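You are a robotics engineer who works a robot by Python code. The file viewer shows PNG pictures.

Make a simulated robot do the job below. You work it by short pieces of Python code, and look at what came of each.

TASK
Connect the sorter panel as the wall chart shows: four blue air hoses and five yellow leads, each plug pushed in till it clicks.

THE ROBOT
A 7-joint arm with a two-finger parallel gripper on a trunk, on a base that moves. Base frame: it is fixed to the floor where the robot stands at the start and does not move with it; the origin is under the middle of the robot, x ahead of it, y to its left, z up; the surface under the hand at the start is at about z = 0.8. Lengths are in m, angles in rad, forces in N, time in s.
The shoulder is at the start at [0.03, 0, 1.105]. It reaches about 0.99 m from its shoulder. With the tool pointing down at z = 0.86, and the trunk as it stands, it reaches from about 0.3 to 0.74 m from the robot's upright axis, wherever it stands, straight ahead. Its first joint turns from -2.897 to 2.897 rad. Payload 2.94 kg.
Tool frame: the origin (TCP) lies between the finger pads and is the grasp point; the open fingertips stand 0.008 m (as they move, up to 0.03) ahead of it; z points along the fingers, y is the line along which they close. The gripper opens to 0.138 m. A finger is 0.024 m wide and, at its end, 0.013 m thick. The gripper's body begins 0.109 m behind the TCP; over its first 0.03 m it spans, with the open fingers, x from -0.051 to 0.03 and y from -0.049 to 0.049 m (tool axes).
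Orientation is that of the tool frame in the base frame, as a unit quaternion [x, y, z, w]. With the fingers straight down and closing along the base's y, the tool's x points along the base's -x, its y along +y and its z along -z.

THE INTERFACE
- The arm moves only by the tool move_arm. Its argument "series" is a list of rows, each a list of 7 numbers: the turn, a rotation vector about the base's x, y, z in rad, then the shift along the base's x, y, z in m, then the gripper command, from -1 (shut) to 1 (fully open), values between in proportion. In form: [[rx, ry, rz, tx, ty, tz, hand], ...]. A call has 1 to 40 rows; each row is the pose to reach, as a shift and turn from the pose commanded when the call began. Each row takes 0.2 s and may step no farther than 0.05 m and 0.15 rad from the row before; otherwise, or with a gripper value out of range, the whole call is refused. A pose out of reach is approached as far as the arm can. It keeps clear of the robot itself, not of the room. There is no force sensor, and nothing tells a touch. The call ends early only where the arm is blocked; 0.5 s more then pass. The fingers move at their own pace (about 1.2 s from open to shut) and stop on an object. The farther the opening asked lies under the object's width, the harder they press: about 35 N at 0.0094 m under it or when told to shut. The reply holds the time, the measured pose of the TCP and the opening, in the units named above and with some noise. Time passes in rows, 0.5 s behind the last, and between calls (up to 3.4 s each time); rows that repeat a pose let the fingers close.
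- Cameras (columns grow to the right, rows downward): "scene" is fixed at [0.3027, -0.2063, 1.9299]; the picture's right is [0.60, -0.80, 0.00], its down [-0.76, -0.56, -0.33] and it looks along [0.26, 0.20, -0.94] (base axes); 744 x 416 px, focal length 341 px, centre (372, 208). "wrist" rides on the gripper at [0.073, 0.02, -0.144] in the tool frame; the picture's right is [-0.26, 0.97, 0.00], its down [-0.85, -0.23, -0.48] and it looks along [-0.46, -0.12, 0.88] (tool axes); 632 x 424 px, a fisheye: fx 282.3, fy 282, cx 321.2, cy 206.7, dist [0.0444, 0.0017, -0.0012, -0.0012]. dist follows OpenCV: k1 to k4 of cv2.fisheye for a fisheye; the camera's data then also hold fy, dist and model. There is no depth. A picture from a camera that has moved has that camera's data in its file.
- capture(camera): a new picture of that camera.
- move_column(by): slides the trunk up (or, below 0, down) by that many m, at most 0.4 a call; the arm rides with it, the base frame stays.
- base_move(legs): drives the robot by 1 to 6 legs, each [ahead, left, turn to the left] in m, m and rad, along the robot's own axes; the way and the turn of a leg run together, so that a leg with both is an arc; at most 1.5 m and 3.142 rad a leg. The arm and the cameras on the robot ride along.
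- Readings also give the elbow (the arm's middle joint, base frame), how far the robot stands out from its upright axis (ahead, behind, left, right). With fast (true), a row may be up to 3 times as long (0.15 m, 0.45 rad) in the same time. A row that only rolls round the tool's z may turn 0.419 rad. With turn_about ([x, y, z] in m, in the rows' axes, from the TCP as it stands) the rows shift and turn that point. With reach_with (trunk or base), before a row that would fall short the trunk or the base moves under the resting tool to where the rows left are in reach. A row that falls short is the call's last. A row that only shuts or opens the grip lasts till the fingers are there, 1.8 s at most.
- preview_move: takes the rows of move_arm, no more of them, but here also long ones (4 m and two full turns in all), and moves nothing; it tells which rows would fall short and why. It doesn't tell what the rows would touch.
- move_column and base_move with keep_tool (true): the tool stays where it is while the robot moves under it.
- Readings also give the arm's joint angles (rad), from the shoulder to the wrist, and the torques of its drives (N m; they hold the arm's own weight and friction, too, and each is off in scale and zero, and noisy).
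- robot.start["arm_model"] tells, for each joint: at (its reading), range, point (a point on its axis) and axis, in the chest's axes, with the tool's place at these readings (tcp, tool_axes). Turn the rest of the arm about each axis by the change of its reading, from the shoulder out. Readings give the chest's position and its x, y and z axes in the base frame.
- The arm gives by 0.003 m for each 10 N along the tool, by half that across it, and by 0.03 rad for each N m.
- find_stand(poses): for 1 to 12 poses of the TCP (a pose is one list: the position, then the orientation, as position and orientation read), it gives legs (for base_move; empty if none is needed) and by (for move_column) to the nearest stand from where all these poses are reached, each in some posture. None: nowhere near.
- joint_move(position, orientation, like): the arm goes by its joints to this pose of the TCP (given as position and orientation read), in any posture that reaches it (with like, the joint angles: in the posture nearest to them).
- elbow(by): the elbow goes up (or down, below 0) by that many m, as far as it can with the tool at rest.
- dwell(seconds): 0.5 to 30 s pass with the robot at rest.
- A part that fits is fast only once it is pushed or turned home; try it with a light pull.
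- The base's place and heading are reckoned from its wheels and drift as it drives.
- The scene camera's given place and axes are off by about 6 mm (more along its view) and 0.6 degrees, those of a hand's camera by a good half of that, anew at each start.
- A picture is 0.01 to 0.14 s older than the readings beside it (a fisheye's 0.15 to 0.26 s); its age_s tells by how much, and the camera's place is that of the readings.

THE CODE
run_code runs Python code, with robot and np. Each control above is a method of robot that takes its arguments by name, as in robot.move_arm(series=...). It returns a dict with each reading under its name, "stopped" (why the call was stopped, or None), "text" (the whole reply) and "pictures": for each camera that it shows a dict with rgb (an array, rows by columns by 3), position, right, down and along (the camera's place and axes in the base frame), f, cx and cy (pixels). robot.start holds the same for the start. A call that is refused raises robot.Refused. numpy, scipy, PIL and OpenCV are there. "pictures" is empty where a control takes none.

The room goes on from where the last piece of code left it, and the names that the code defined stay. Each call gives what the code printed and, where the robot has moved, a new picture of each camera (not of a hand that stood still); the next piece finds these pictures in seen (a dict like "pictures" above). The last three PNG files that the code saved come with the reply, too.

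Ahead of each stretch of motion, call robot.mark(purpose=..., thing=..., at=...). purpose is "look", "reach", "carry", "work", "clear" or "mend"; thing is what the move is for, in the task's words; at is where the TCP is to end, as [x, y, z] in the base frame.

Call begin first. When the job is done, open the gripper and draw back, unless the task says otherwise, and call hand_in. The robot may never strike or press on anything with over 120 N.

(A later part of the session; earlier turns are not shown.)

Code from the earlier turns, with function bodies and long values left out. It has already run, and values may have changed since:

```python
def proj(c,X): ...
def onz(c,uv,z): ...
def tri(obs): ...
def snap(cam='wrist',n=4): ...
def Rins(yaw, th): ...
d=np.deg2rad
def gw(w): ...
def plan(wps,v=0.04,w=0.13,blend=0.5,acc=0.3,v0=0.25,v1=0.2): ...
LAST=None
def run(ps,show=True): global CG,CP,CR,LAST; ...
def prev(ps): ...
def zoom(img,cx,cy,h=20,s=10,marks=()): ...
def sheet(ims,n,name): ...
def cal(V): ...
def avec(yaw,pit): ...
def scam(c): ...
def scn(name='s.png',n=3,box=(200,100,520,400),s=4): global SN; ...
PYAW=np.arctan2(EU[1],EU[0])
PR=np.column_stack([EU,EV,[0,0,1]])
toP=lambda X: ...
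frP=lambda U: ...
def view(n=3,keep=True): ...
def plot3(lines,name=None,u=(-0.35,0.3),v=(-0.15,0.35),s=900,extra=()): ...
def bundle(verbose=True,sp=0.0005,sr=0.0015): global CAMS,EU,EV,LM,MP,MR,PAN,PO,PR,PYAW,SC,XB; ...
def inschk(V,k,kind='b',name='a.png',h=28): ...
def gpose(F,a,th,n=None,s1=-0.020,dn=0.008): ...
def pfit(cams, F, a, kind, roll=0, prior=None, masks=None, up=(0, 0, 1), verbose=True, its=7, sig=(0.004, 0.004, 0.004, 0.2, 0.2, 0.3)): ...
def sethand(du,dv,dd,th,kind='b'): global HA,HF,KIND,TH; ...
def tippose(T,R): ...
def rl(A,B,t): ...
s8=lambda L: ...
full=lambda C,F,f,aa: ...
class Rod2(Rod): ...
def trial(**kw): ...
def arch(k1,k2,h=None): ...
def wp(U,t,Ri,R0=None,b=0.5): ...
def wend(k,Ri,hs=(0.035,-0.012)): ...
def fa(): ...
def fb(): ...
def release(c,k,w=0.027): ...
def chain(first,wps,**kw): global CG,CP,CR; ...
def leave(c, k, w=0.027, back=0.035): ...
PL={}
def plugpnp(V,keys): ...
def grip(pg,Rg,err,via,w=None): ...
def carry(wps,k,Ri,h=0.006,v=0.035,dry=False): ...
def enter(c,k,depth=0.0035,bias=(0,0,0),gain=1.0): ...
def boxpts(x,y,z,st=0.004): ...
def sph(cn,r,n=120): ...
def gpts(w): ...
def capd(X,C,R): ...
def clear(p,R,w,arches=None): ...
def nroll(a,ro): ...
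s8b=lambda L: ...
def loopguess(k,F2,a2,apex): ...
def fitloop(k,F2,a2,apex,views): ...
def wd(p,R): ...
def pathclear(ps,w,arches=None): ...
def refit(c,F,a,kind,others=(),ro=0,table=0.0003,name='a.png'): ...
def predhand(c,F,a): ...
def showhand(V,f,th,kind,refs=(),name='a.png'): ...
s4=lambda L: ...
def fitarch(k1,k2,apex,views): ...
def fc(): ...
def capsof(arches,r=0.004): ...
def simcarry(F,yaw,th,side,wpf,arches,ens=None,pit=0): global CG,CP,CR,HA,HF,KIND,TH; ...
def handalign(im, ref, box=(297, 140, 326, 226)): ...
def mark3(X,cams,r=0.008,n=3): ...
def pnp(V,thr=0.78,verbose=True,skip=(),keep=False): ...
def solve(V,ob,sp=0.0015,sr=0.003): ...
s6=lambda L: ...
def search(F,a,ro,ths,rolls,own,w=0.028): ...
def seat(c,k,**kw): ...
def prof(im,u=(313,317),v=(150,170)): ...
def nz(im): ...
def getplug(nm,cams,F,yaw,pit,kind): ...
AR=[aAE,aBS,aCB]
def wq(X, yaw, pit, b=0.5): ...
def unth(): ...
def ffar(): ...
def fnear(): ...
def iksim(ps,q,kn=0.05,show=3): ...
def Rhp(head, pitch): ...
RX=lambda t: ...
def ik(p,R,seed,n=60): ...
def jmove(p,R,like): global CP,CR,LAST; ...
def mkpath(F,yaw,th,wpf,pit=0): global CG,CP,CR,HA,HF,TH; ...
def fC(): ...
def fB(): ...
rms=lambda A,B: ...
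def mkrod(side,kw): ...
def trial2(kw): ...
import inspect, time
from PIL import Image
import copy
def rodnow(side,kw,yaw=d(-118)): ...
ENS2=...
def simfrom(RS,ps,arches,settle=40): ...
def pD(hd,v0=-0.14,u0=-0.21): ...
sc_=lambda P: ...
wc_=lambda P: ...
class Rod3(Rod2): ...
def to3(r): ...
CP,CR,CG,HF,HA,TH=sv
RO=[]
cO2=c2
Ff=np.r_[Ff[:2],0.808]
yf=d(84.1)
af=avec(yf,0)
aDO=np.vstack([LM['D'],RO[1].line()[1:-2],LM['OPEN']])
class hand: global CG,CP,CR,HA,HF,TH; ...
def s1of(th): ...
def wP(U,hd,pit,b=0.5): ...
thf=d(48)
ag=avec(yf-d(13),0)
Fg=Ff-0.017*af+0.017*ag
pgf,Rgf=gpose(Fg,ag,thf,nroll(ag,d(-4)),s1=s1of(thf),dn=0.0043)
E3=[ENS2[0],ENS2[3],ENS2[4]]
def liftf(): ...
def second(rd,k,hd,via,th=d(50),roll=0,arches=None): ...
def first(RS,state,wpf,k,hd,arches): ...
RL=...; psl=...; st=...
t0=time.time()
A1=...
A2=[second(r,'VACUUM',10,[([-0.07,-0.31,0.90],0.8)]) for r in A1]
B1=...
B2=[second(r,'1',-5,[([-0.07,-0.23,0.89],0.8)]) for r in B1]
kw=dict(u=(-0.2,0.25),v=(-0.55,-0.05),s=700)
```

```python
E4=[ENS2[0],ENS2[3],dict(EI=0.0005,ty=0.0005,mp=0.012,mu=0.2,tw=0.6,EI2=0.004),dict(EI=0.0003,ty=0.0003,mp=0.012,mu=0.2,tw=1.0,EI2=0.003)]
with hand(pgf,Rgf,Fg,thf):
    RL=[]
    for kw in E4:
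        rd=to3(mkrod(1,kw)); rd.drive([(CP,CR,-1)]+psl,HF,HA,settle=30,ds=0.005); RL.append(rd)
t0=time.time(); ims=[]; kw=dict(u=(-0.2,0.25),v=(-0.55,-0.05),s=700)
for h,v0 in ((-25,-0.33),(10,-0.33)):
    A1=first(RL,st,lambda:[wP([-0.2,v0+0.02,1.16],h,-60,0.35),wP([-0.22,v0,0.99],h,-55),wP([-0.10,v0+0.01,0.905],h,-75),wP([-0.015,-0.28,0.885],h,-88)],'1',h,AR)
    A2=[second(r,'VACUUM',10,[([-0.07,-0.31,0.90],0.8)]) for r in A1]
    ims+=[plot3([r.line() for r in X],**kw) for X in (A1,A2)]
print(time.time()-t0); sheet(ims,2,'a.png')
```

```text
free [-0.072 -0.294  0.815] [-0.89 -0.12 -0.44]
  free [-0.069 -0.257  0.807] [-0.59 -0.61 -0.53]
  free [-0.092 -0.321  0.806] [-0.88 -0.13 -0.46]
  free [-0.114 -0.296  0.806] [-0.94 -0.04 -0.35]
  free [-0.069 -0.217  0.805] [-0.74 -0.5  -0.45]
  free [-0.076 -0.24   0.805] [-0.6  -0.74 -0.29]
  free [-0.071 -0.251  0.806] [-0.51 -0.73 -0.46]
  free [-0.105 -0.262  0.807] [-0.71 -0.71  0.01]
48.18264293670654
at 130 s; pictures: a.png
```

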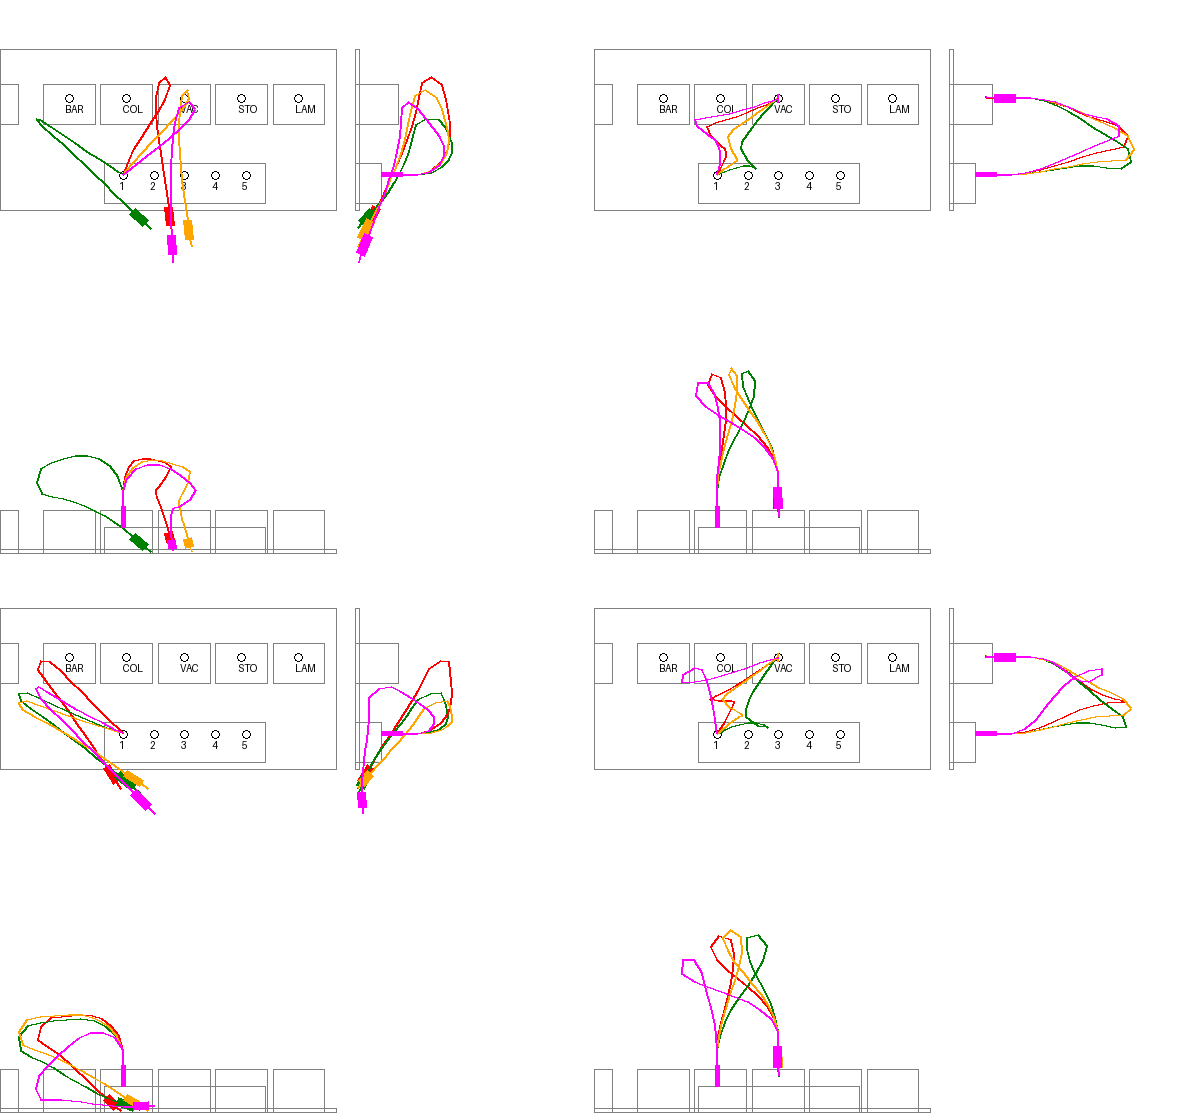

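```python
UL=[onz(SN,np.array(p,float)/4+[180,90]-0.375,0.803) for p in [(655,968),(700,935),(780,862),(860,797),(888,788),(910,805),(905,835),(870,875),(790,930),(725,985),(685,1018)]]
UR=[onz(SN,np.array(p,float)/4+[180,90]-0.375,0.803) for p in [(730,1088),(770,1050),(840,960),(915,885),(945,870),(972,885),(972,915),(935,960),(860,1030),(805,1092),(768,1130)]]
UL=np.array(UL); UR=np.array(UR); print(toP(UL).round(3)[:,:2].tolist()); print(toP(UR).round(3)[:,:2].tolist())
t0=time.time(); ims=[]
for h,v0 in ((-25,-0.22),(-10,-0.22)):
    A1=first(RL,st,lambda:[wP([-0.2,v0,1.16],h,-60,0.35),wP([-0.22,v0,0.99],h,-55),wP([-0.10,-0.275,0.905],h,-75)],'4',h,AR)
    A2=[second(r,'COLOUR',-10,[([-0.07,-0.25,0.90],0.8)]) for r in A1]
    ims+=[plot3([r.line() for r in X],extra=[UL,UR]+[np.array([h_[-1] for h_ in r.hist]) for r in X],**kw) for X in (A1,A2)]
print(time.time()-t0); sheet(ims,2,'a.png')
```

```text
[[-0.288, -0.355], [-0.246, -0.36], [-0.163, -0.362], [-0.081, -0.368], [-0.059, -0.378], [-0.056, -0.399], [-0.075, -0.413], [-0.117, -0.417], [-0.191, -0.405], [-0.256, -0.4], [-0.294, -0.397]]
[[-0.301, -0.457], [-0.261, -0.458], [-0.178, -0.447], [-0.096, -0.446], [-0.07, -0.454], [-0.063, -0.476], [-0.079, -0.492], [-0.123, -0.496], [-0.201, -0.494], [-0.261, -0.497], [-0.3, -0.498]]
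  free [-0.07  -0.301  0.808] [-0.79 -0.14 -0.6 ]
  free [-0.081 -0.241  0.806] [-0.84  0.13 -0.53]
  free [-0.093 -0.273  0.806] [-0.89  0.   -0.46]
  free [-0.121 -0.237  0.806] [-0.89  0.33 -0.32]
  free [-0.07  -0.266  0.808] [-0.79 -0.01 -0.62]
  free [-0.08  -0.217  0.806] [-0.82  0.21 -0.53]
  free [-0.092 -0.239  0.806] [-0.88  0.11 -0.45]
  free [-0.118 -0.213  0.806] [-0.86  0.4  -0.32]
37.47724390029907
at 130 s; pictures: a.png
```

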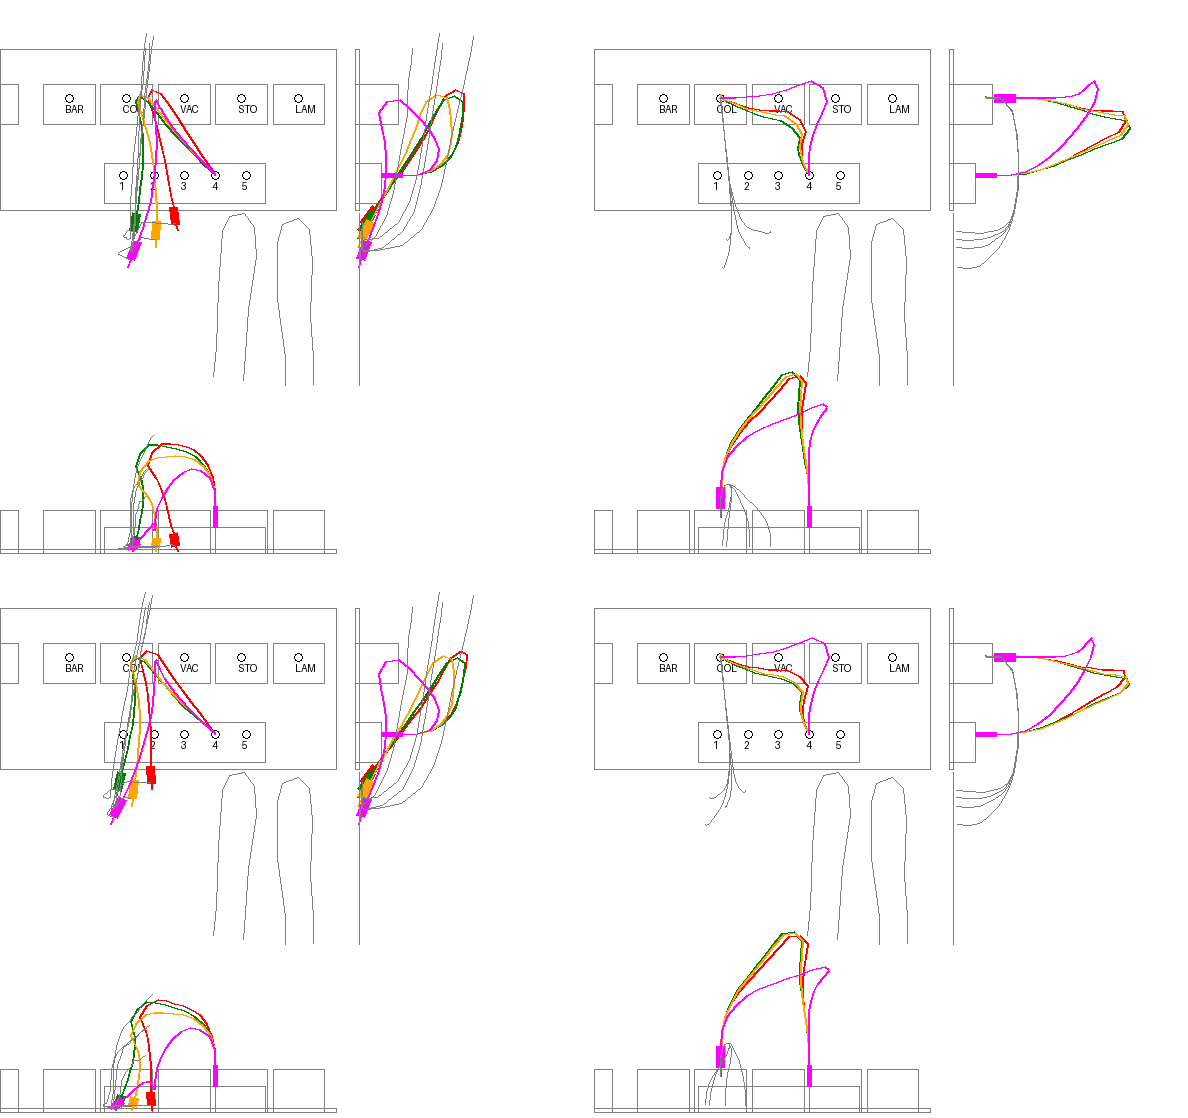

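```python
p0=CP+[0,0,(cO2['tp']-CP)[2]]; R0=CR.copy(); g0=gw(0.027); g=gw(0.032)
pre=pgf+[0,0,0.045]-0.01*Rgf[:,2]
w_=[(p0-0.07*R0[:,2],R0,g0),(frP([-0.11,0.19,0.985]),rl(R0,Rgf,0.15),g),(frP([-0.12,-0.06,1.0]),rl(R0,Rgf,0.6),g),(frP([0.08,-0.135,0.97]),rl(R0,Rgf,0.92),g),(pre,Rgf,g)]
ps=chain([(p0,R0,g0)],w_,v=0.045,w=0.14); print(len(ps),prev(ps)); pathclear(ps[3:],0.032); o=iksim(ps,LAST['joint angles'],kn=0,show=2)
print([clear(p,R,0.032)[3] for p,R,_ in ps])
```

```text
23 every row is in reach
min clear [finger-box, body-box, plugs, cables] [29.9 42.9 17.8 37.1] at [16 19 17 16] of 20 max reach 0.685
[[-0.46  1.16  0.55  1.08 -1.57  1.14  1.9   0.  ]
 [-0.47  1.04  0.59  1.22 -1.53  1.2   1.97  0.  ]
 [-0.44  0.87  0.68  1.46 -1.41  1.24  2.16  0.  ]
 [-0.27  0.66  0.79  1.73 -1.25  1.12  2.35  0.  ]
 [ 0.02  0.46  0.89  1.96 -1.05  0.88  2.39  0.  ]
 [ 0.42  0.32  1.02  2.11 -0.76  0.63  2.21  0.  ]
 [ 0.83  0.37  1.18  2.13 -0.47  0.55  1.93  0.  ]
 [ 0.97  0.61  1.18  1.98 -0.39  0.61  1.81  0.  ]
 [ 0.92  0.87  1.1   1.68 -0.34  0.74  1.77  0.  ]
 [ 0.78  1.11  1.04  1.33 -0.31  0.85  1.76  0.  ]
 [ 0.6   1.3   1.01  0.96 -0.3   0.96  1.74  0.  ]
 [ 0.5   1.39  1.01  0.76 -0.3   1.04  1.72  0.  ]]
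[ 0.5   1.39  1.01  0.76 -0.3   1.04  1.72  0.  ]
[np.float64(9.8), np.float64(18.5), np.float64(40.4), np.float64(53.9), np.float64(70.0), np.float64(93.2), np.float64(98.6), np.float64(91.2), np.float64(90.9), np.float64(93.7), np.float64(93.7), np.float64(93.8), np.float64(94.1), np.float64(92.8), np.float64(96.2), np.float64(82.7), np.float64(62.7), np.float64(54.8), np.float64(44.3), np.float64(37.1), np.float64(48.1), np.float64(58.6), np.float64(64.0)]
at 130 s; pictures: scene, wrist
```

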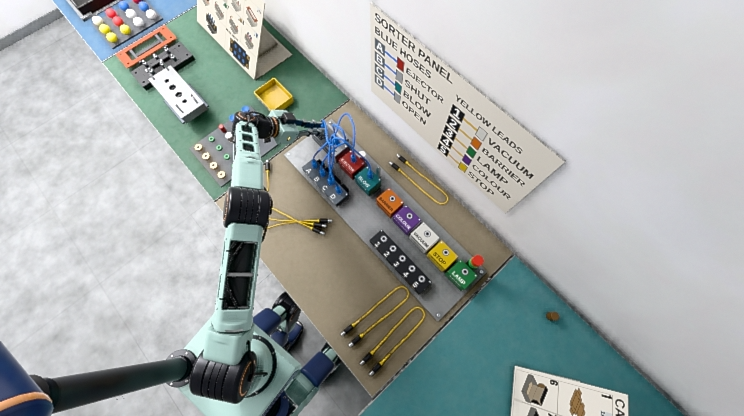

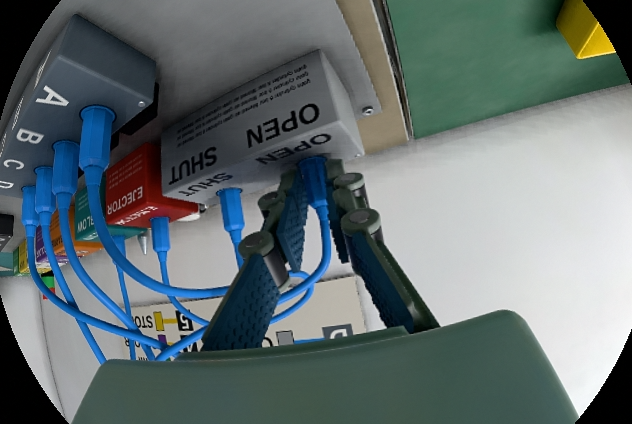

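```python
pre=pgf+[0,0,0.03]-0.025*Rgf[:,2]
w_=[(p0-0.07*R0[:,2],R0,g0),(frP([-0.11,0.19,0.985]),rl(R0,Rgf,0.15),g),(frP([-0.115,-0.07,1.0]),rl(R0,Rgf,0.6),g),(frP([0.135,-0.165,0.97]),rl(R0,Rgf,0.97),g),(pre,Rgf,g)]
ps=chain([(p0,R0,g0)],w_,v=0.045,w=0.14); pathclear(ps[3:],0.032); assert max(wd(p,R) for p,R,_ in ps)<0.70
pb=leave(cO2,'OPEN',w=0.027,back=0.07)
robot.mark(purpose='reach',thing='yellow lead behind the panel, its plug',at=pgf.tolist())
run(plan(w_,v=0.045,w=0.14)); V=view(); c=pnp(V)
o=refit(c,Ff,af,'y',[SN],0,table=0.0001,name='a.png'); print((o[0]-Ff)*1e3,(c['tp']-CP)*1e3)
```

```text
min clear [finger-box, body-box, plugs, cables] [37.2 45.1 30.7 54. ] at [16 19 18  0] of 20 max reach 0.683
rows 23 t 136.1 stopped None pos [0.7713, 0.0305, 0.882] err mm [-0.1  0.6  0.5] rot mrad [-1.3  2.3  1. ] w 0.0318
   q [0.527, 1.4, 1.031, 0.773, -0.325, 1.038, 1.723] tau [1.61, -23.4, 5.65, -2.73, 0.94, -0.29, 0.19]
pnp ["'SHUT", "'EJECTOR", "'BLOW"] [-2.  -2.8  0.9  3.1  0.1  2.3] rms 0.32 sd [0.63 0.41 0.95]
shift by edges [ 3.   5.8 -9.9]
F [0.7878 0.0759 0.8081] tip [0.7891 0.0883 0.8074] yaw 84.3 pit -3.3 roll 0.2 sd [0.07 0.09 0.1 ] [0.4 0.1 0.6] res 8.1
[1.6809 0.3943 0.1352] [-0.8039 -1.2737  0.844 ]
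at 136 s; pictures: scene, wrist, a.png
```

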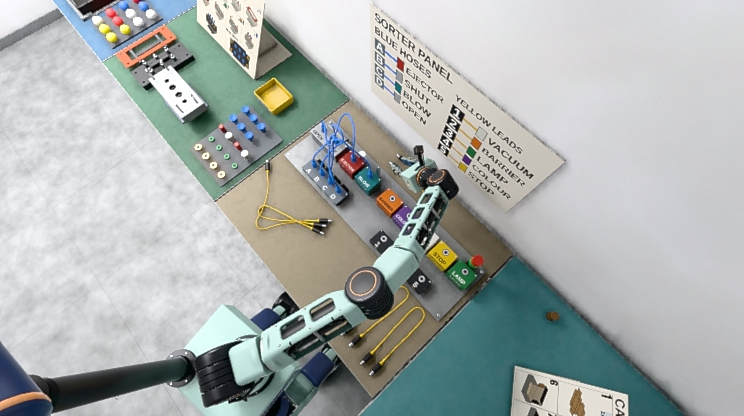

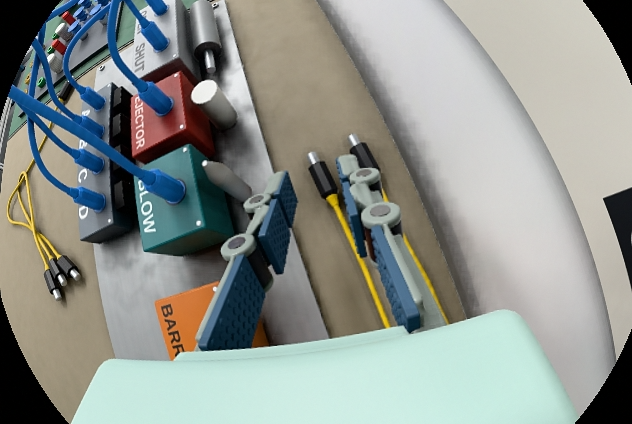

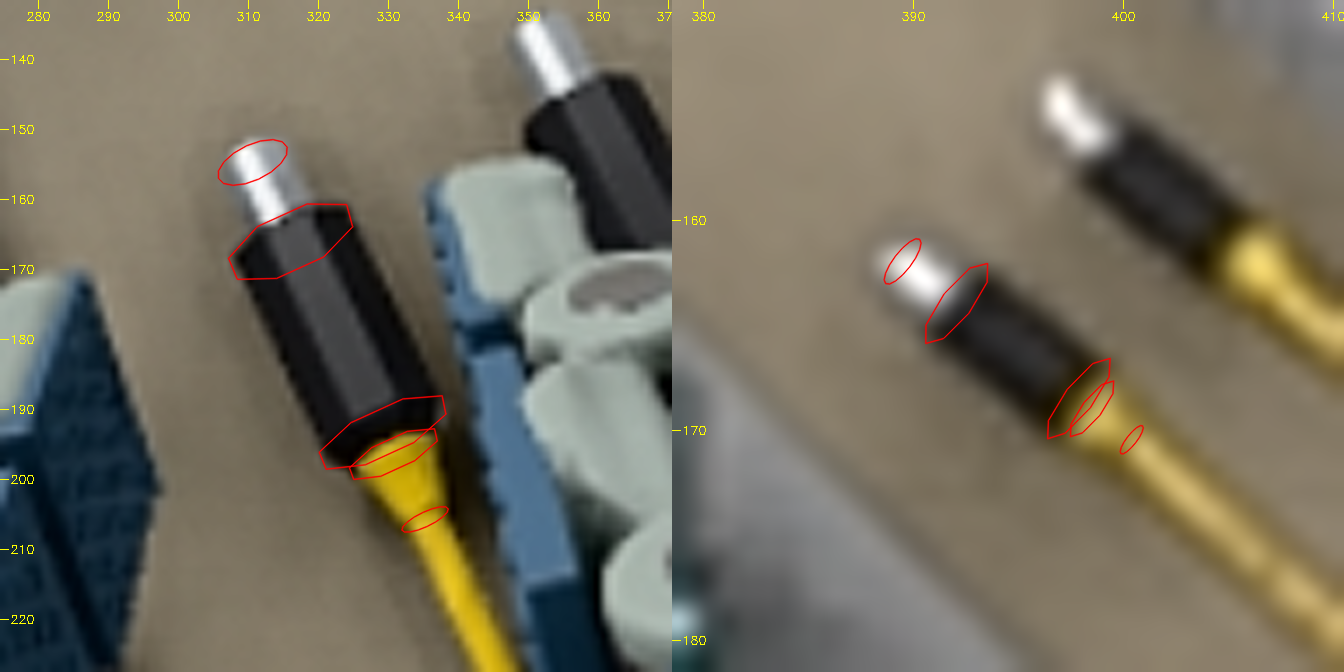

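```python
cF1=c
o=pfit([c],np.r_[o[0][:2],0.808],avec(d(84.3),0),'y',sig=(0.004,0.004,0.0001,0.1,0.002,0.1),its=6)
Ff=o[0]; yf=np.arctan2(o[1][1],o[1][0]); af=avec(yf,0)
ag=avec(d(71.1),0); Fg=Ff-0.016*af+0.016*ag
pgf,Rgf=gpose(Fg,ag,thf,nroll(ag,d(-4)),s1=s1of(thf),dn=0.0045); print(wd(pgf,Rgf),clear(pgf,Rgf,0.032))
V=grip(pgf,Rgf,0.6*(c['tp']-CP),np.array([0,0,0.014])-0.004*Rgf[:,2],0.03); c=pnp(V); f,th_=predhand(c,Fg,ag); showhand(V,f,th_,'y',[],name='a.png')
```

```text
F [0.7878 0.0759 0.808 ] tip [0.7891 0.0883 0.8072] yaw 84.3 pit -3.4 roll 0.3 sd [0.07 0.09 0.1 ] [0.4 0.1 0.7] res 5.0
0.692 [ 2.  32.9 23.3 71.5]
rows 7 t 138.1 stopped None pos [0.7802, 0.0464, 0.8329] err mm [ 0.2 -0.1  0.6] rot mrad [-1.3  2.3  1. ] w 0.0158
   q [0.456, 1.494, 1.007, 0.672, -0.319, 1.018, 1.679] tau [0.83, -23.43, 4.79, -2.17, 1.0, -0.15, 0.1]
pnp ["'SHUT", "'EJECTOR", "'BLOW"] [-0.6 -0.1 -0.3  1.  -0.4  1.7] rms 0.20 sd [0.49 0.3  0.55]
F in tool [ 0.0062 -0.0006  0.0392] theta 48.0 ay 0.003
du,dv [-0.5 -1.5] dd -1.7
at 138 s; pictures: scene, wrist, a.png
```

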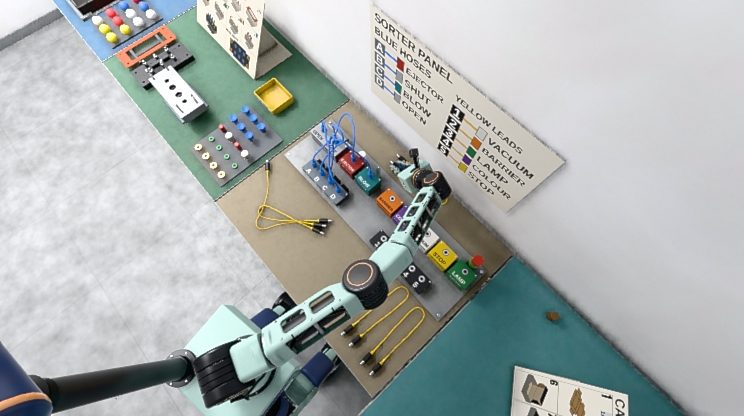

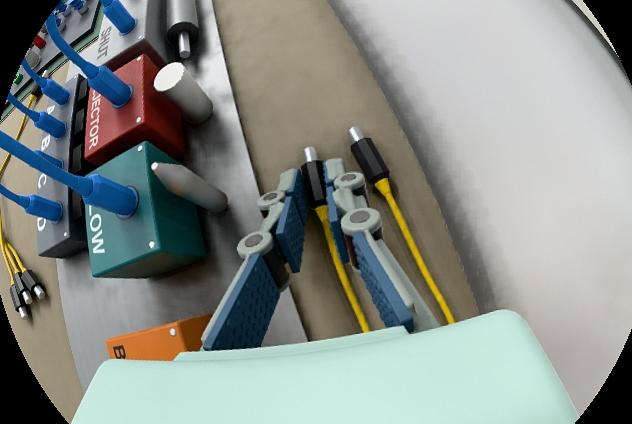

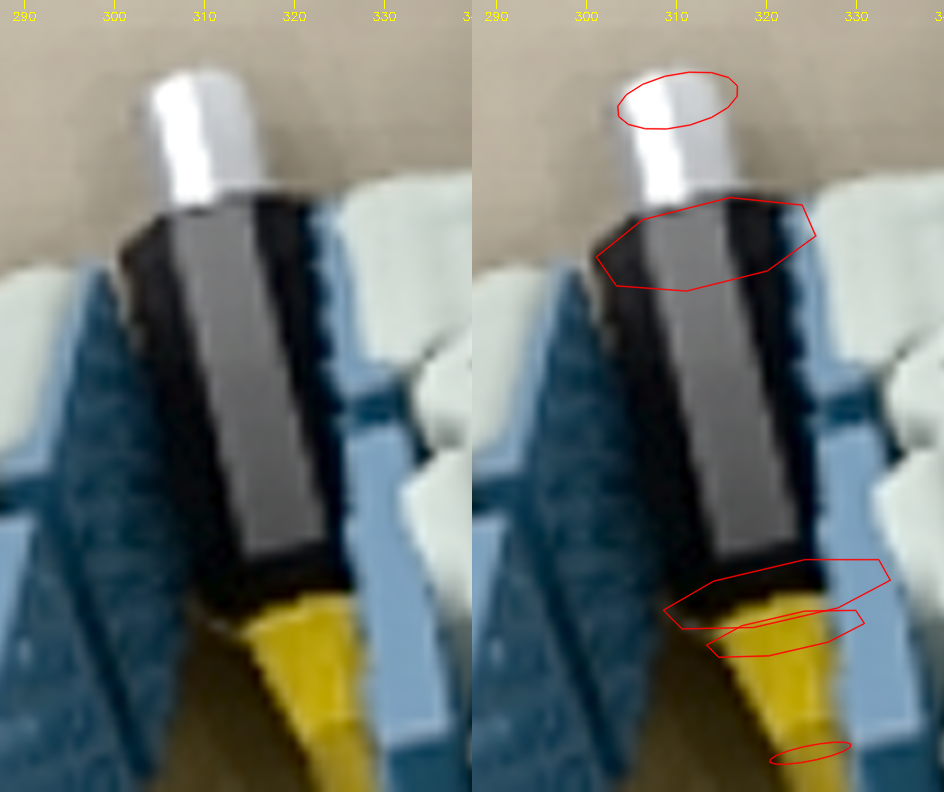

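```python
VY0=V; sethand(-1.1,-1.9,-0.0017,d(48),'y'); REFY=(V['rgb'],HF.copy(),TH)
psl=plan(liftf(),v=0.035); print(len(psl),prev(psl)); pathclear(psl[1:],0.016); o=iksim(psl,LAST['joint angles'],kn=0)
assert max(wd(p,R) for p,R,_ in psl)<0.706
RiN=Rins(PYAW+d(-20),TH)
robot.mark(purpose='carry',thing='yellow lead plug to socket 4',at=tippose(LM['4']+[0,0,0.006],RiN).tolist())
run(psl); V=view(n=1); scn('s.png',n=1,box=(340,90,520,270),s=6); Image.fromarray(V['rgb']).resize((1264,848),Image.LANCZOS).save('w.png')
```

```text
HF [ 0.0066 -0.0003  0.0392] tip [ 0.0159 -0.0003  0.0476]
17 every row is in reach
min clear [finger-box, body-box, plugs, cables] [24.  45.5 27.8 60.2] at [0 0 0 2] of 16 max reach 0.702
[[ 0.47  1.46  0.99  0.72 -0.33  1.    1.72  0.  ]
 [ 0.4   1.22  0.84  0.79 -0.42  1.16  1.98  0.  ]
 [ 0.2   1.12  0.7   0.61 -0.59  1.48  1.96  0.  ]
 [ 0.08  1.01  0.59  0.61 -0.77  1.64  1.8   0.  ]
 [ 0.14  0.73  0.58  0.95 -0.9   1.55  1.6   0.  ]
 [ 0.26  0.5   0.64  1.17 -0.93  1.41  1.38  0.  ]]
[ 0.27  0.48  0.64  1.18 -0.93  1.39  1.35  0.  ]
rows 17 t 142.0 stopped None pos [0.6493, -0.0679, 1.2265] err mm [-0.5  0.9 -0.8] rot mrad [ 0.4 -2.7  1.1] w 0.0158
   q [0.276, 0.482, 0.653, 1.185, -0.929, 1.393, 1.356] tau [0.37, -15.86, 0.51, -7.0, -1.19, -0.06, 0.19]
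at 144 s; pictures: scene, wrist, s.png, w.png
```

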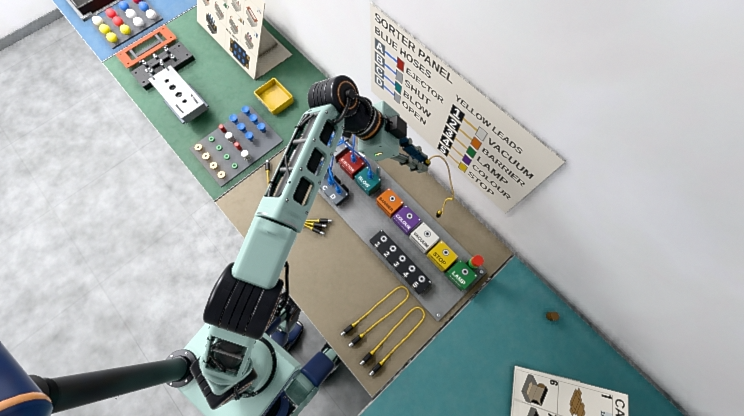

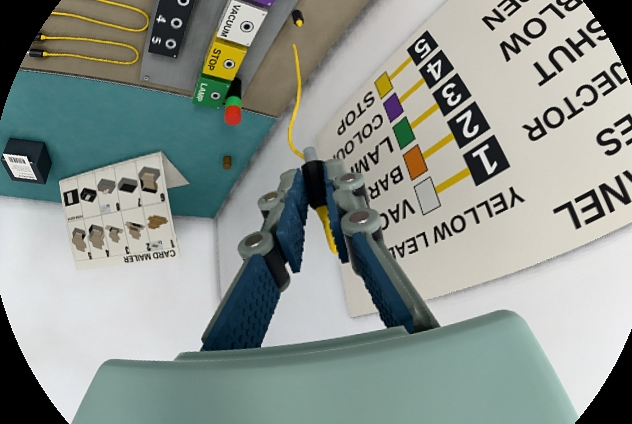

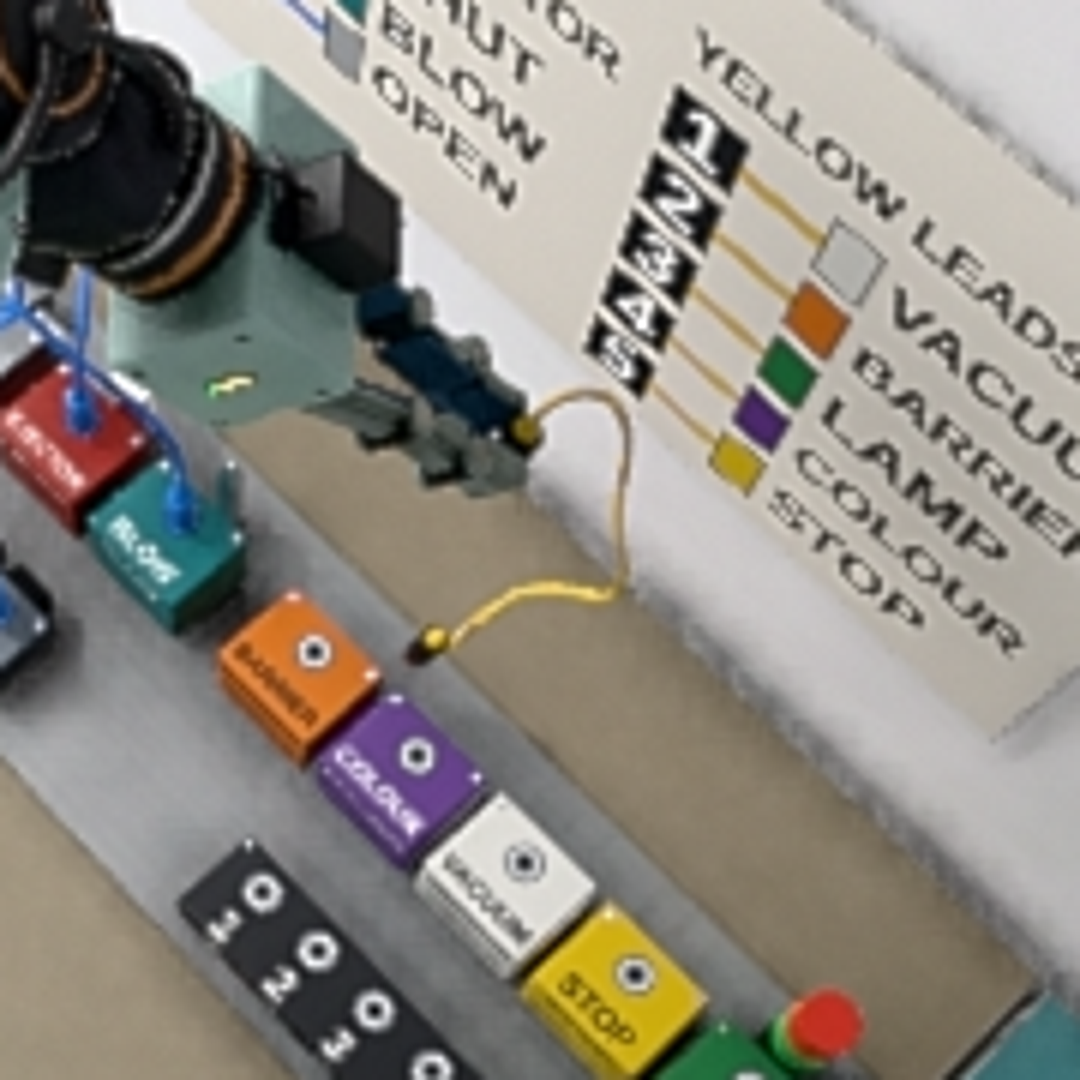

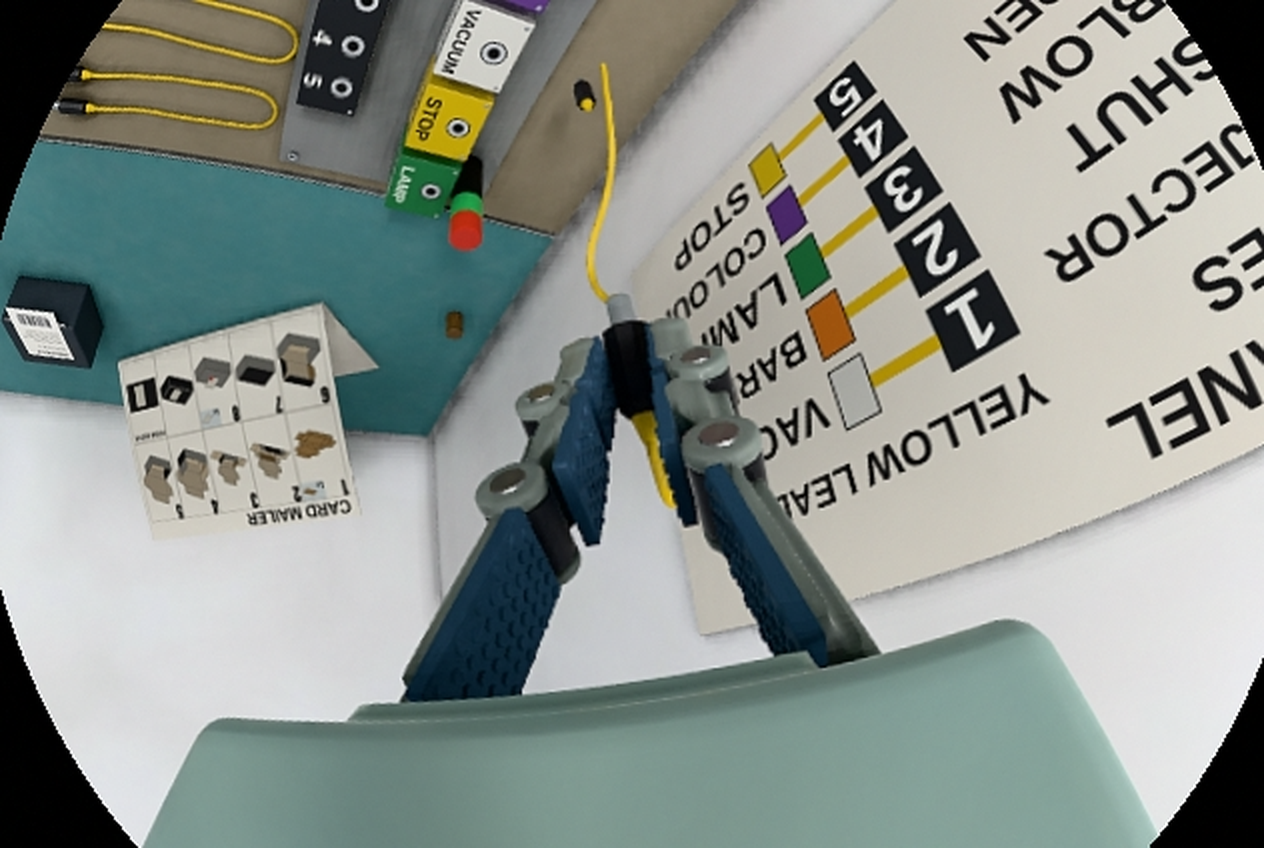

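```python
print(tri([(scam(seen['scene']),(439,214)),(cal(seen['wrist']),(298,17))]))
ims=[];PP=[]
for i in range(4):
    s_=scam(snap('scene',1)); w_=cal(snap('wrist',1)); PP.append((s_,w_)); ims+=[zoom(s_['rgb'],435,190,h=50,s=4),zoom(w_['rgb'],300,50,h=50,s=4)]
sheet(ims,4,'a.png')
```

```text
(array([ 0.7282, -0.1646,  0.802 ]), [array([-0.9,  0.8]), array([1.9, 1.2])])
at 151 s; pictures: a.png
```

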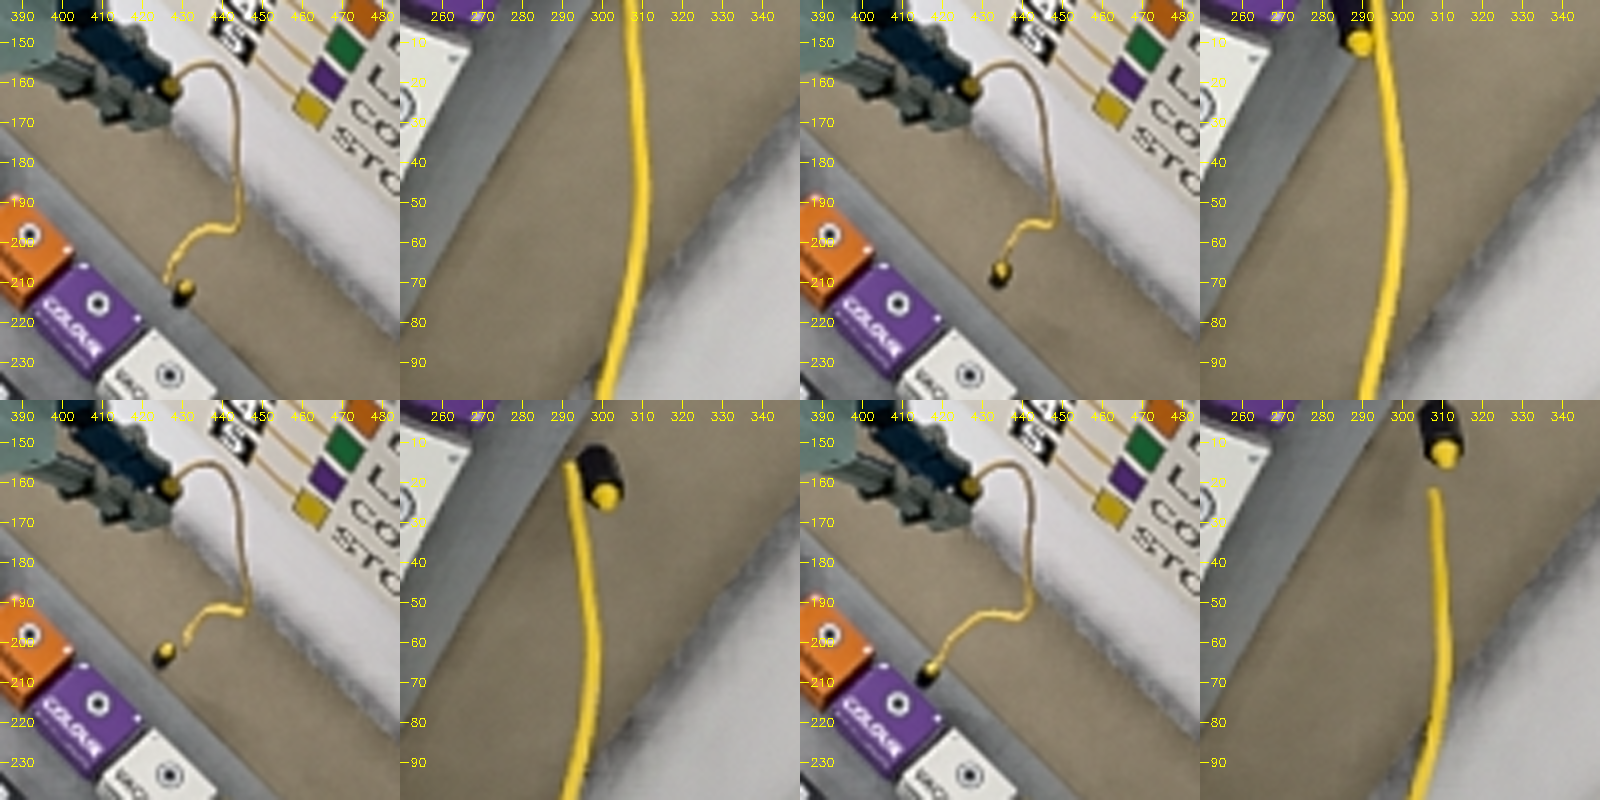

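```python
print(tri([(SN,(426,208)),(PP[0][1],(301,7))]))
cand=[dict(EI=e,ty=0.0002,mp=m,mu=0.2,tw=t,EI2=0.003) for e,m,t in ((0.0003,0.012,1.0),(0.00018,0.012,1.0),(0.00011,0.012,1.0),(0.00018,0.012,2.5),(0.00018,0.006,1.0),(0.00018,0.012,0.5))]
RC=[]
with hand(pgf,Rgf,pgf+Rgf@HF,thf):
    for kw_ in cand:
        rd=to3(mkrod(1,kw_)); rd.drive([(CP,CR,-1)]+psl,HF,HA,settle=80,ds=0.005); RC.append(rd); print(toP(rd.free()[0]).round(3))
sheet([zoom(PP[0][0]['rgb'],435,185,h=40,s=6,marks=[proj(SN,r.line())]) for r in RC],3,'a.png')
```

```text
(array([ 0.7071, -0.1211,  0.8513]), [array([ 0.4, -0.3]), array([-0.9, -0.5])])
[ 0.187 -0.255  0.88 ]
[ 0.172 -0.252  0.855]
[ 0.159 -0.246  0.84 ]
[ 0.173 -0.251  0.855]
[ 0.178 -0.254  0.871]
[ 0.167 -0.253  0.856]
at 151 s; pictures: a.png
```

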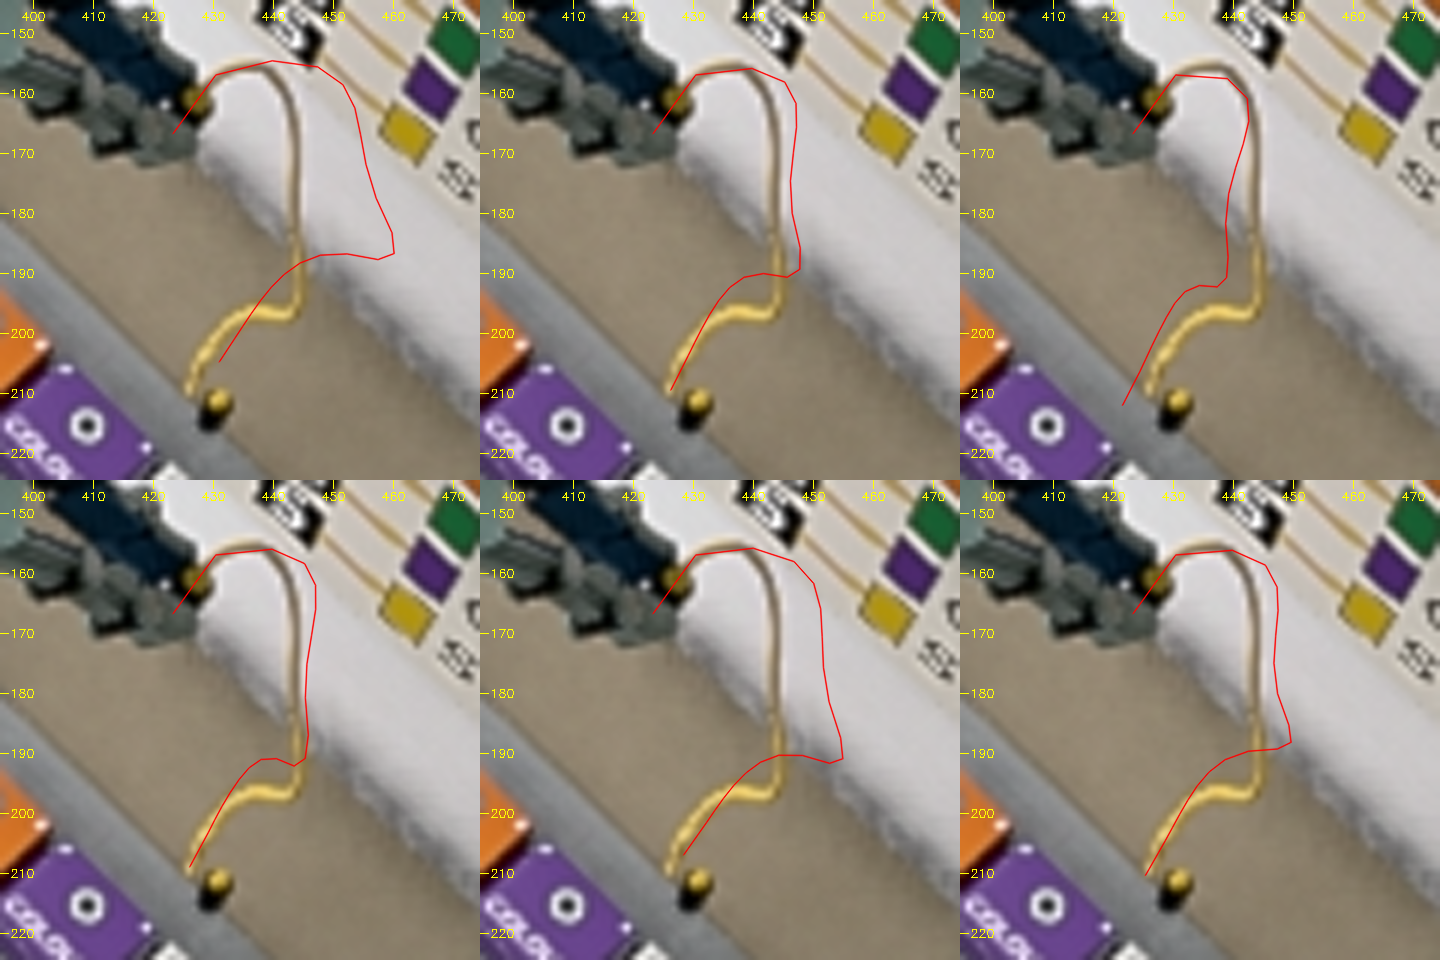

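```python
EY=[dict(EI=0.00016,ty=0.0001,mp=0.012,mu=0.2,tw=2.5,EI2=0.002),dict(EI=0.00018,ty=0.0001,mp=0.02,rho=0.015,mu=0.3,tw=1.5,EI2=0.002),dict(EI=0.00015,ty=0.0001,mp=0.007,rho=0.04,mu=0.5,tw=1.0,EI2=0.002)]
RC=[]
with hand(pgf,Rgf,pgf+Rgf@HF,thf):
    for kw_ in EY:
        rd=to3(mkrod(1,kw_)); rd.drive([(CP,CR,-1)]+psl,HF,HA,settle=80,ds=0.005); RC.append(rd); print(toP(rd.free()[0]).round(3))
st=(CP,CR,CP+CR@HF,TH); t0=time.time(); ims=[]
for h,v0 in ((-20,-0.22),(0,-0.26)):
    A1=first(RC,st,lambda:[wP([0.10,-0.22,1.235],-35,-80),wP([-0.19,v0,1.23],h,-60,0.3),wP([-0.22,v0,1.0],h,-55),wP([-0.10,v0-0.05,0.905],h,-75)],'4',h,AR)
    A2=[second(r,'COLOUR',-10,[([-0.07,-0.25,0.90],0.8)]) for r in A1]
    ims+=[plot3([r.line() for r in X],extra=[UL,UR]+[np.array([h_[-1] for h_ in r.hist]) for r in X],**kw) for X in (A1,A2)]
print(time.time()-t0); sheet(ims,2,'a.png')
```

```text
[ 0.169 -0.253  0.85 ]
[ 0.168 -0.255  0.85 ]
[ 0.171 -0.246  0.851]
  free [-0.124 -0.229  0.805] [-0.82  0.51 -0.27]
  free [-0.116 -0.245  0.805] [-0.93  0.18 -0.32]
  free [-0.112 -0.221  0.809] [-0.47  0.88  0.07]
  free [-0.12  -0.237  0.806] [-0.88  0.35 -0.32]
  free [-0.115 -0.255  0.805] [-0.95  0.06 -0.31]
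  free [-0.115 -0.239  0.806] [-0.89  0.27 -0.37]
36.61736702919006
at 151 s; pictures: a.png
```

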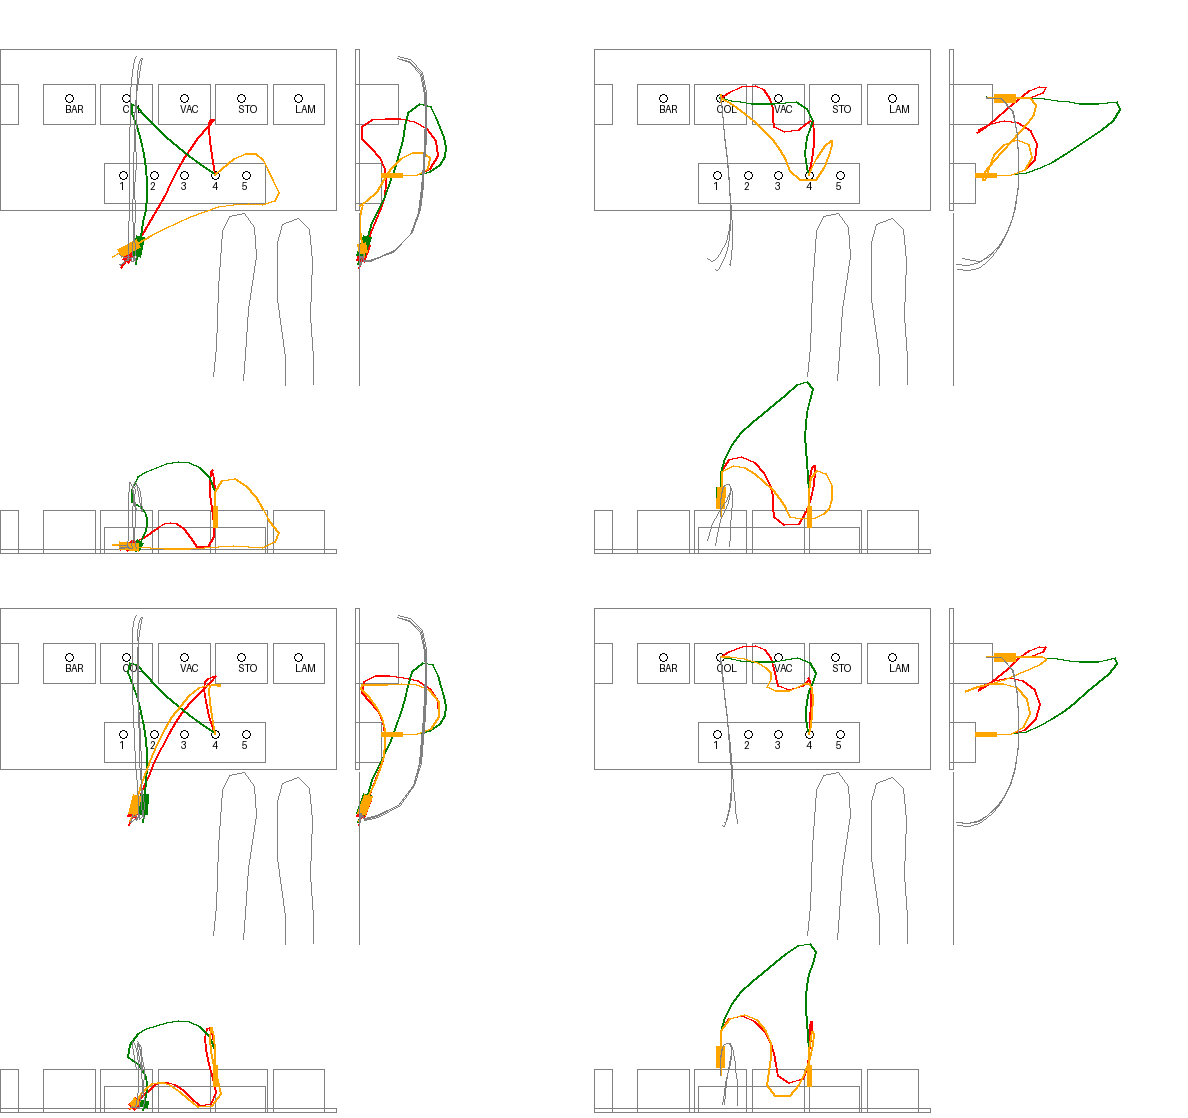

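```python
def W4(h,v0=-0.25): return [wP([0.105,-0.222,1.235],-38,-80),wP([-0.19,v0,1.23],h-5,-62,0.3),wP([-0.215,v0,1.0],h,-57),wP([-0.10,v0-0.05,0.905],h,-75)]
for h in (-30,-20,-10,0):
    Ri=Rins(PYAW+d(h),TH); ps=carry(W4(h),'4',Ri,dry=True); o=iksim(ps,LAST['joint angles'],kn=0,show=0); print(h,o[-1].round(2),'min|q6|',abs(o[:,5]).min().round(2),'max step',abs(np.diff(o[:,:7],axis=0)).max().round(2),max(wd(p,R) for p,R,_ in ps))
T=toP(np.array([p+R@(HF+0.0125*HA) for p,R,_ in ps])); print(T[:10].round(3))
```

```text
29 every row is in reach
-30 [ 0.81  0.66  0.72  2.41 -2.31  0.94  2.56  0.  ] min|q6| 0.38 max step 0.63 0.629
29 every row is in reach
-20 [ 1.07  0.73  0.87  2.45 -2.52  0.9   2.41  0.  ] min|q6| 0.24 max step 0.96 0.629
29 every row is in reach
-10 [ 1.26  0.77  0.94  2.47 -2.7   0.78  2.28  0.  ] min|q6| 0.06 max step 1.24 0.629
29 every row is in reach
0 [ 0.23  0.53 -0.33  2.45  2.6   0.73 -2.82  0.  ] min|q6| 0.1 max step 1.08 0.629
[[ 0.118 -0.22   1.188]
 [ 0.113 -0.221  1.206]
 [ 0.092 -0.223  1.223]
 [ 0.058 -0.226  1.229]
 [ 0.024 -0.229  1.231]
 [-0.011 -0.232  1.232]
 [-0.046 -0.236  1.232]
 [-0.081 -0.239  1.231]
 [-0.116 -0.242  1.23 ]
 [-0.15  -0.246  1.223]]
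at 157 s; pictures: scene, wrist
```

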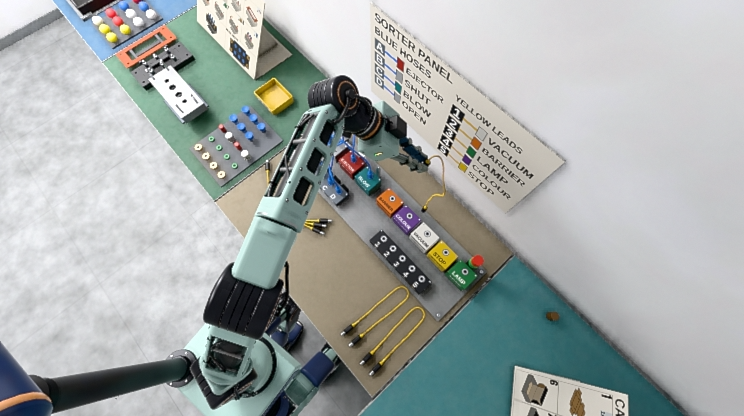

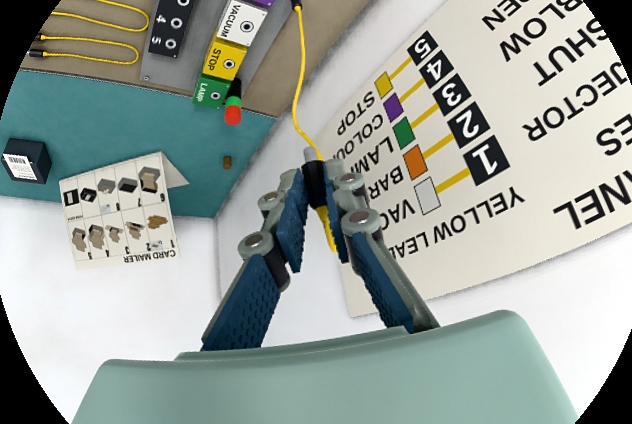

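```python
h=-20; Ri=Rins(PYAW+d(h),TH); W=[wP([0.118,-0.222,1.24],-40,-80)]+W4(h)[1:]
ps=carry(W,'4',Ri,dry=True); pathclear(ps,0.016)
V=carry(W,'4',Ri,v=0.034); c=inschk(V,'4','y'); scn('s.png',n=2,box=(330,170,490,330),s=7)
```

```text
29 every row is in reach
min clear [finger-box, body-box, plugs, cables] [ 21.7 109.  167.6 259. ] at [28 28 25  0] of 29 max reach 0.637
30 every row is in reach
rows 30 t 166.4 stopped None pos [0.4945, -0.1836, 0.8842] err mm [-0.  -0.2 -0.6] rot mrad [ 0.4  4.1 -6.4] w 0.0158
   q [-1.939, -0.864, -2.11, 2.452, -2.464, 1.007, 2.244] tau [0.39, 13.05, 4.39, -1.2, -0.87, 1.04, 0.21]
pnp ['1', '2', '5', "'1", "'2", "'4", "'5", "'BARRIER", "'COLOUR"] [-0.4 -0.1  1.3  1.7 -0.9  1.8] rms 0.46 sd [0.13 0.11 0.09]
tip-socket mm [-0.1  0.3  5.8] axis [-0.002  0.002 -1.   ] tcp-cmd [-0.   0.3 -0.6]
at 166 s; pictures: scene, wrist, a.png, s.png
```

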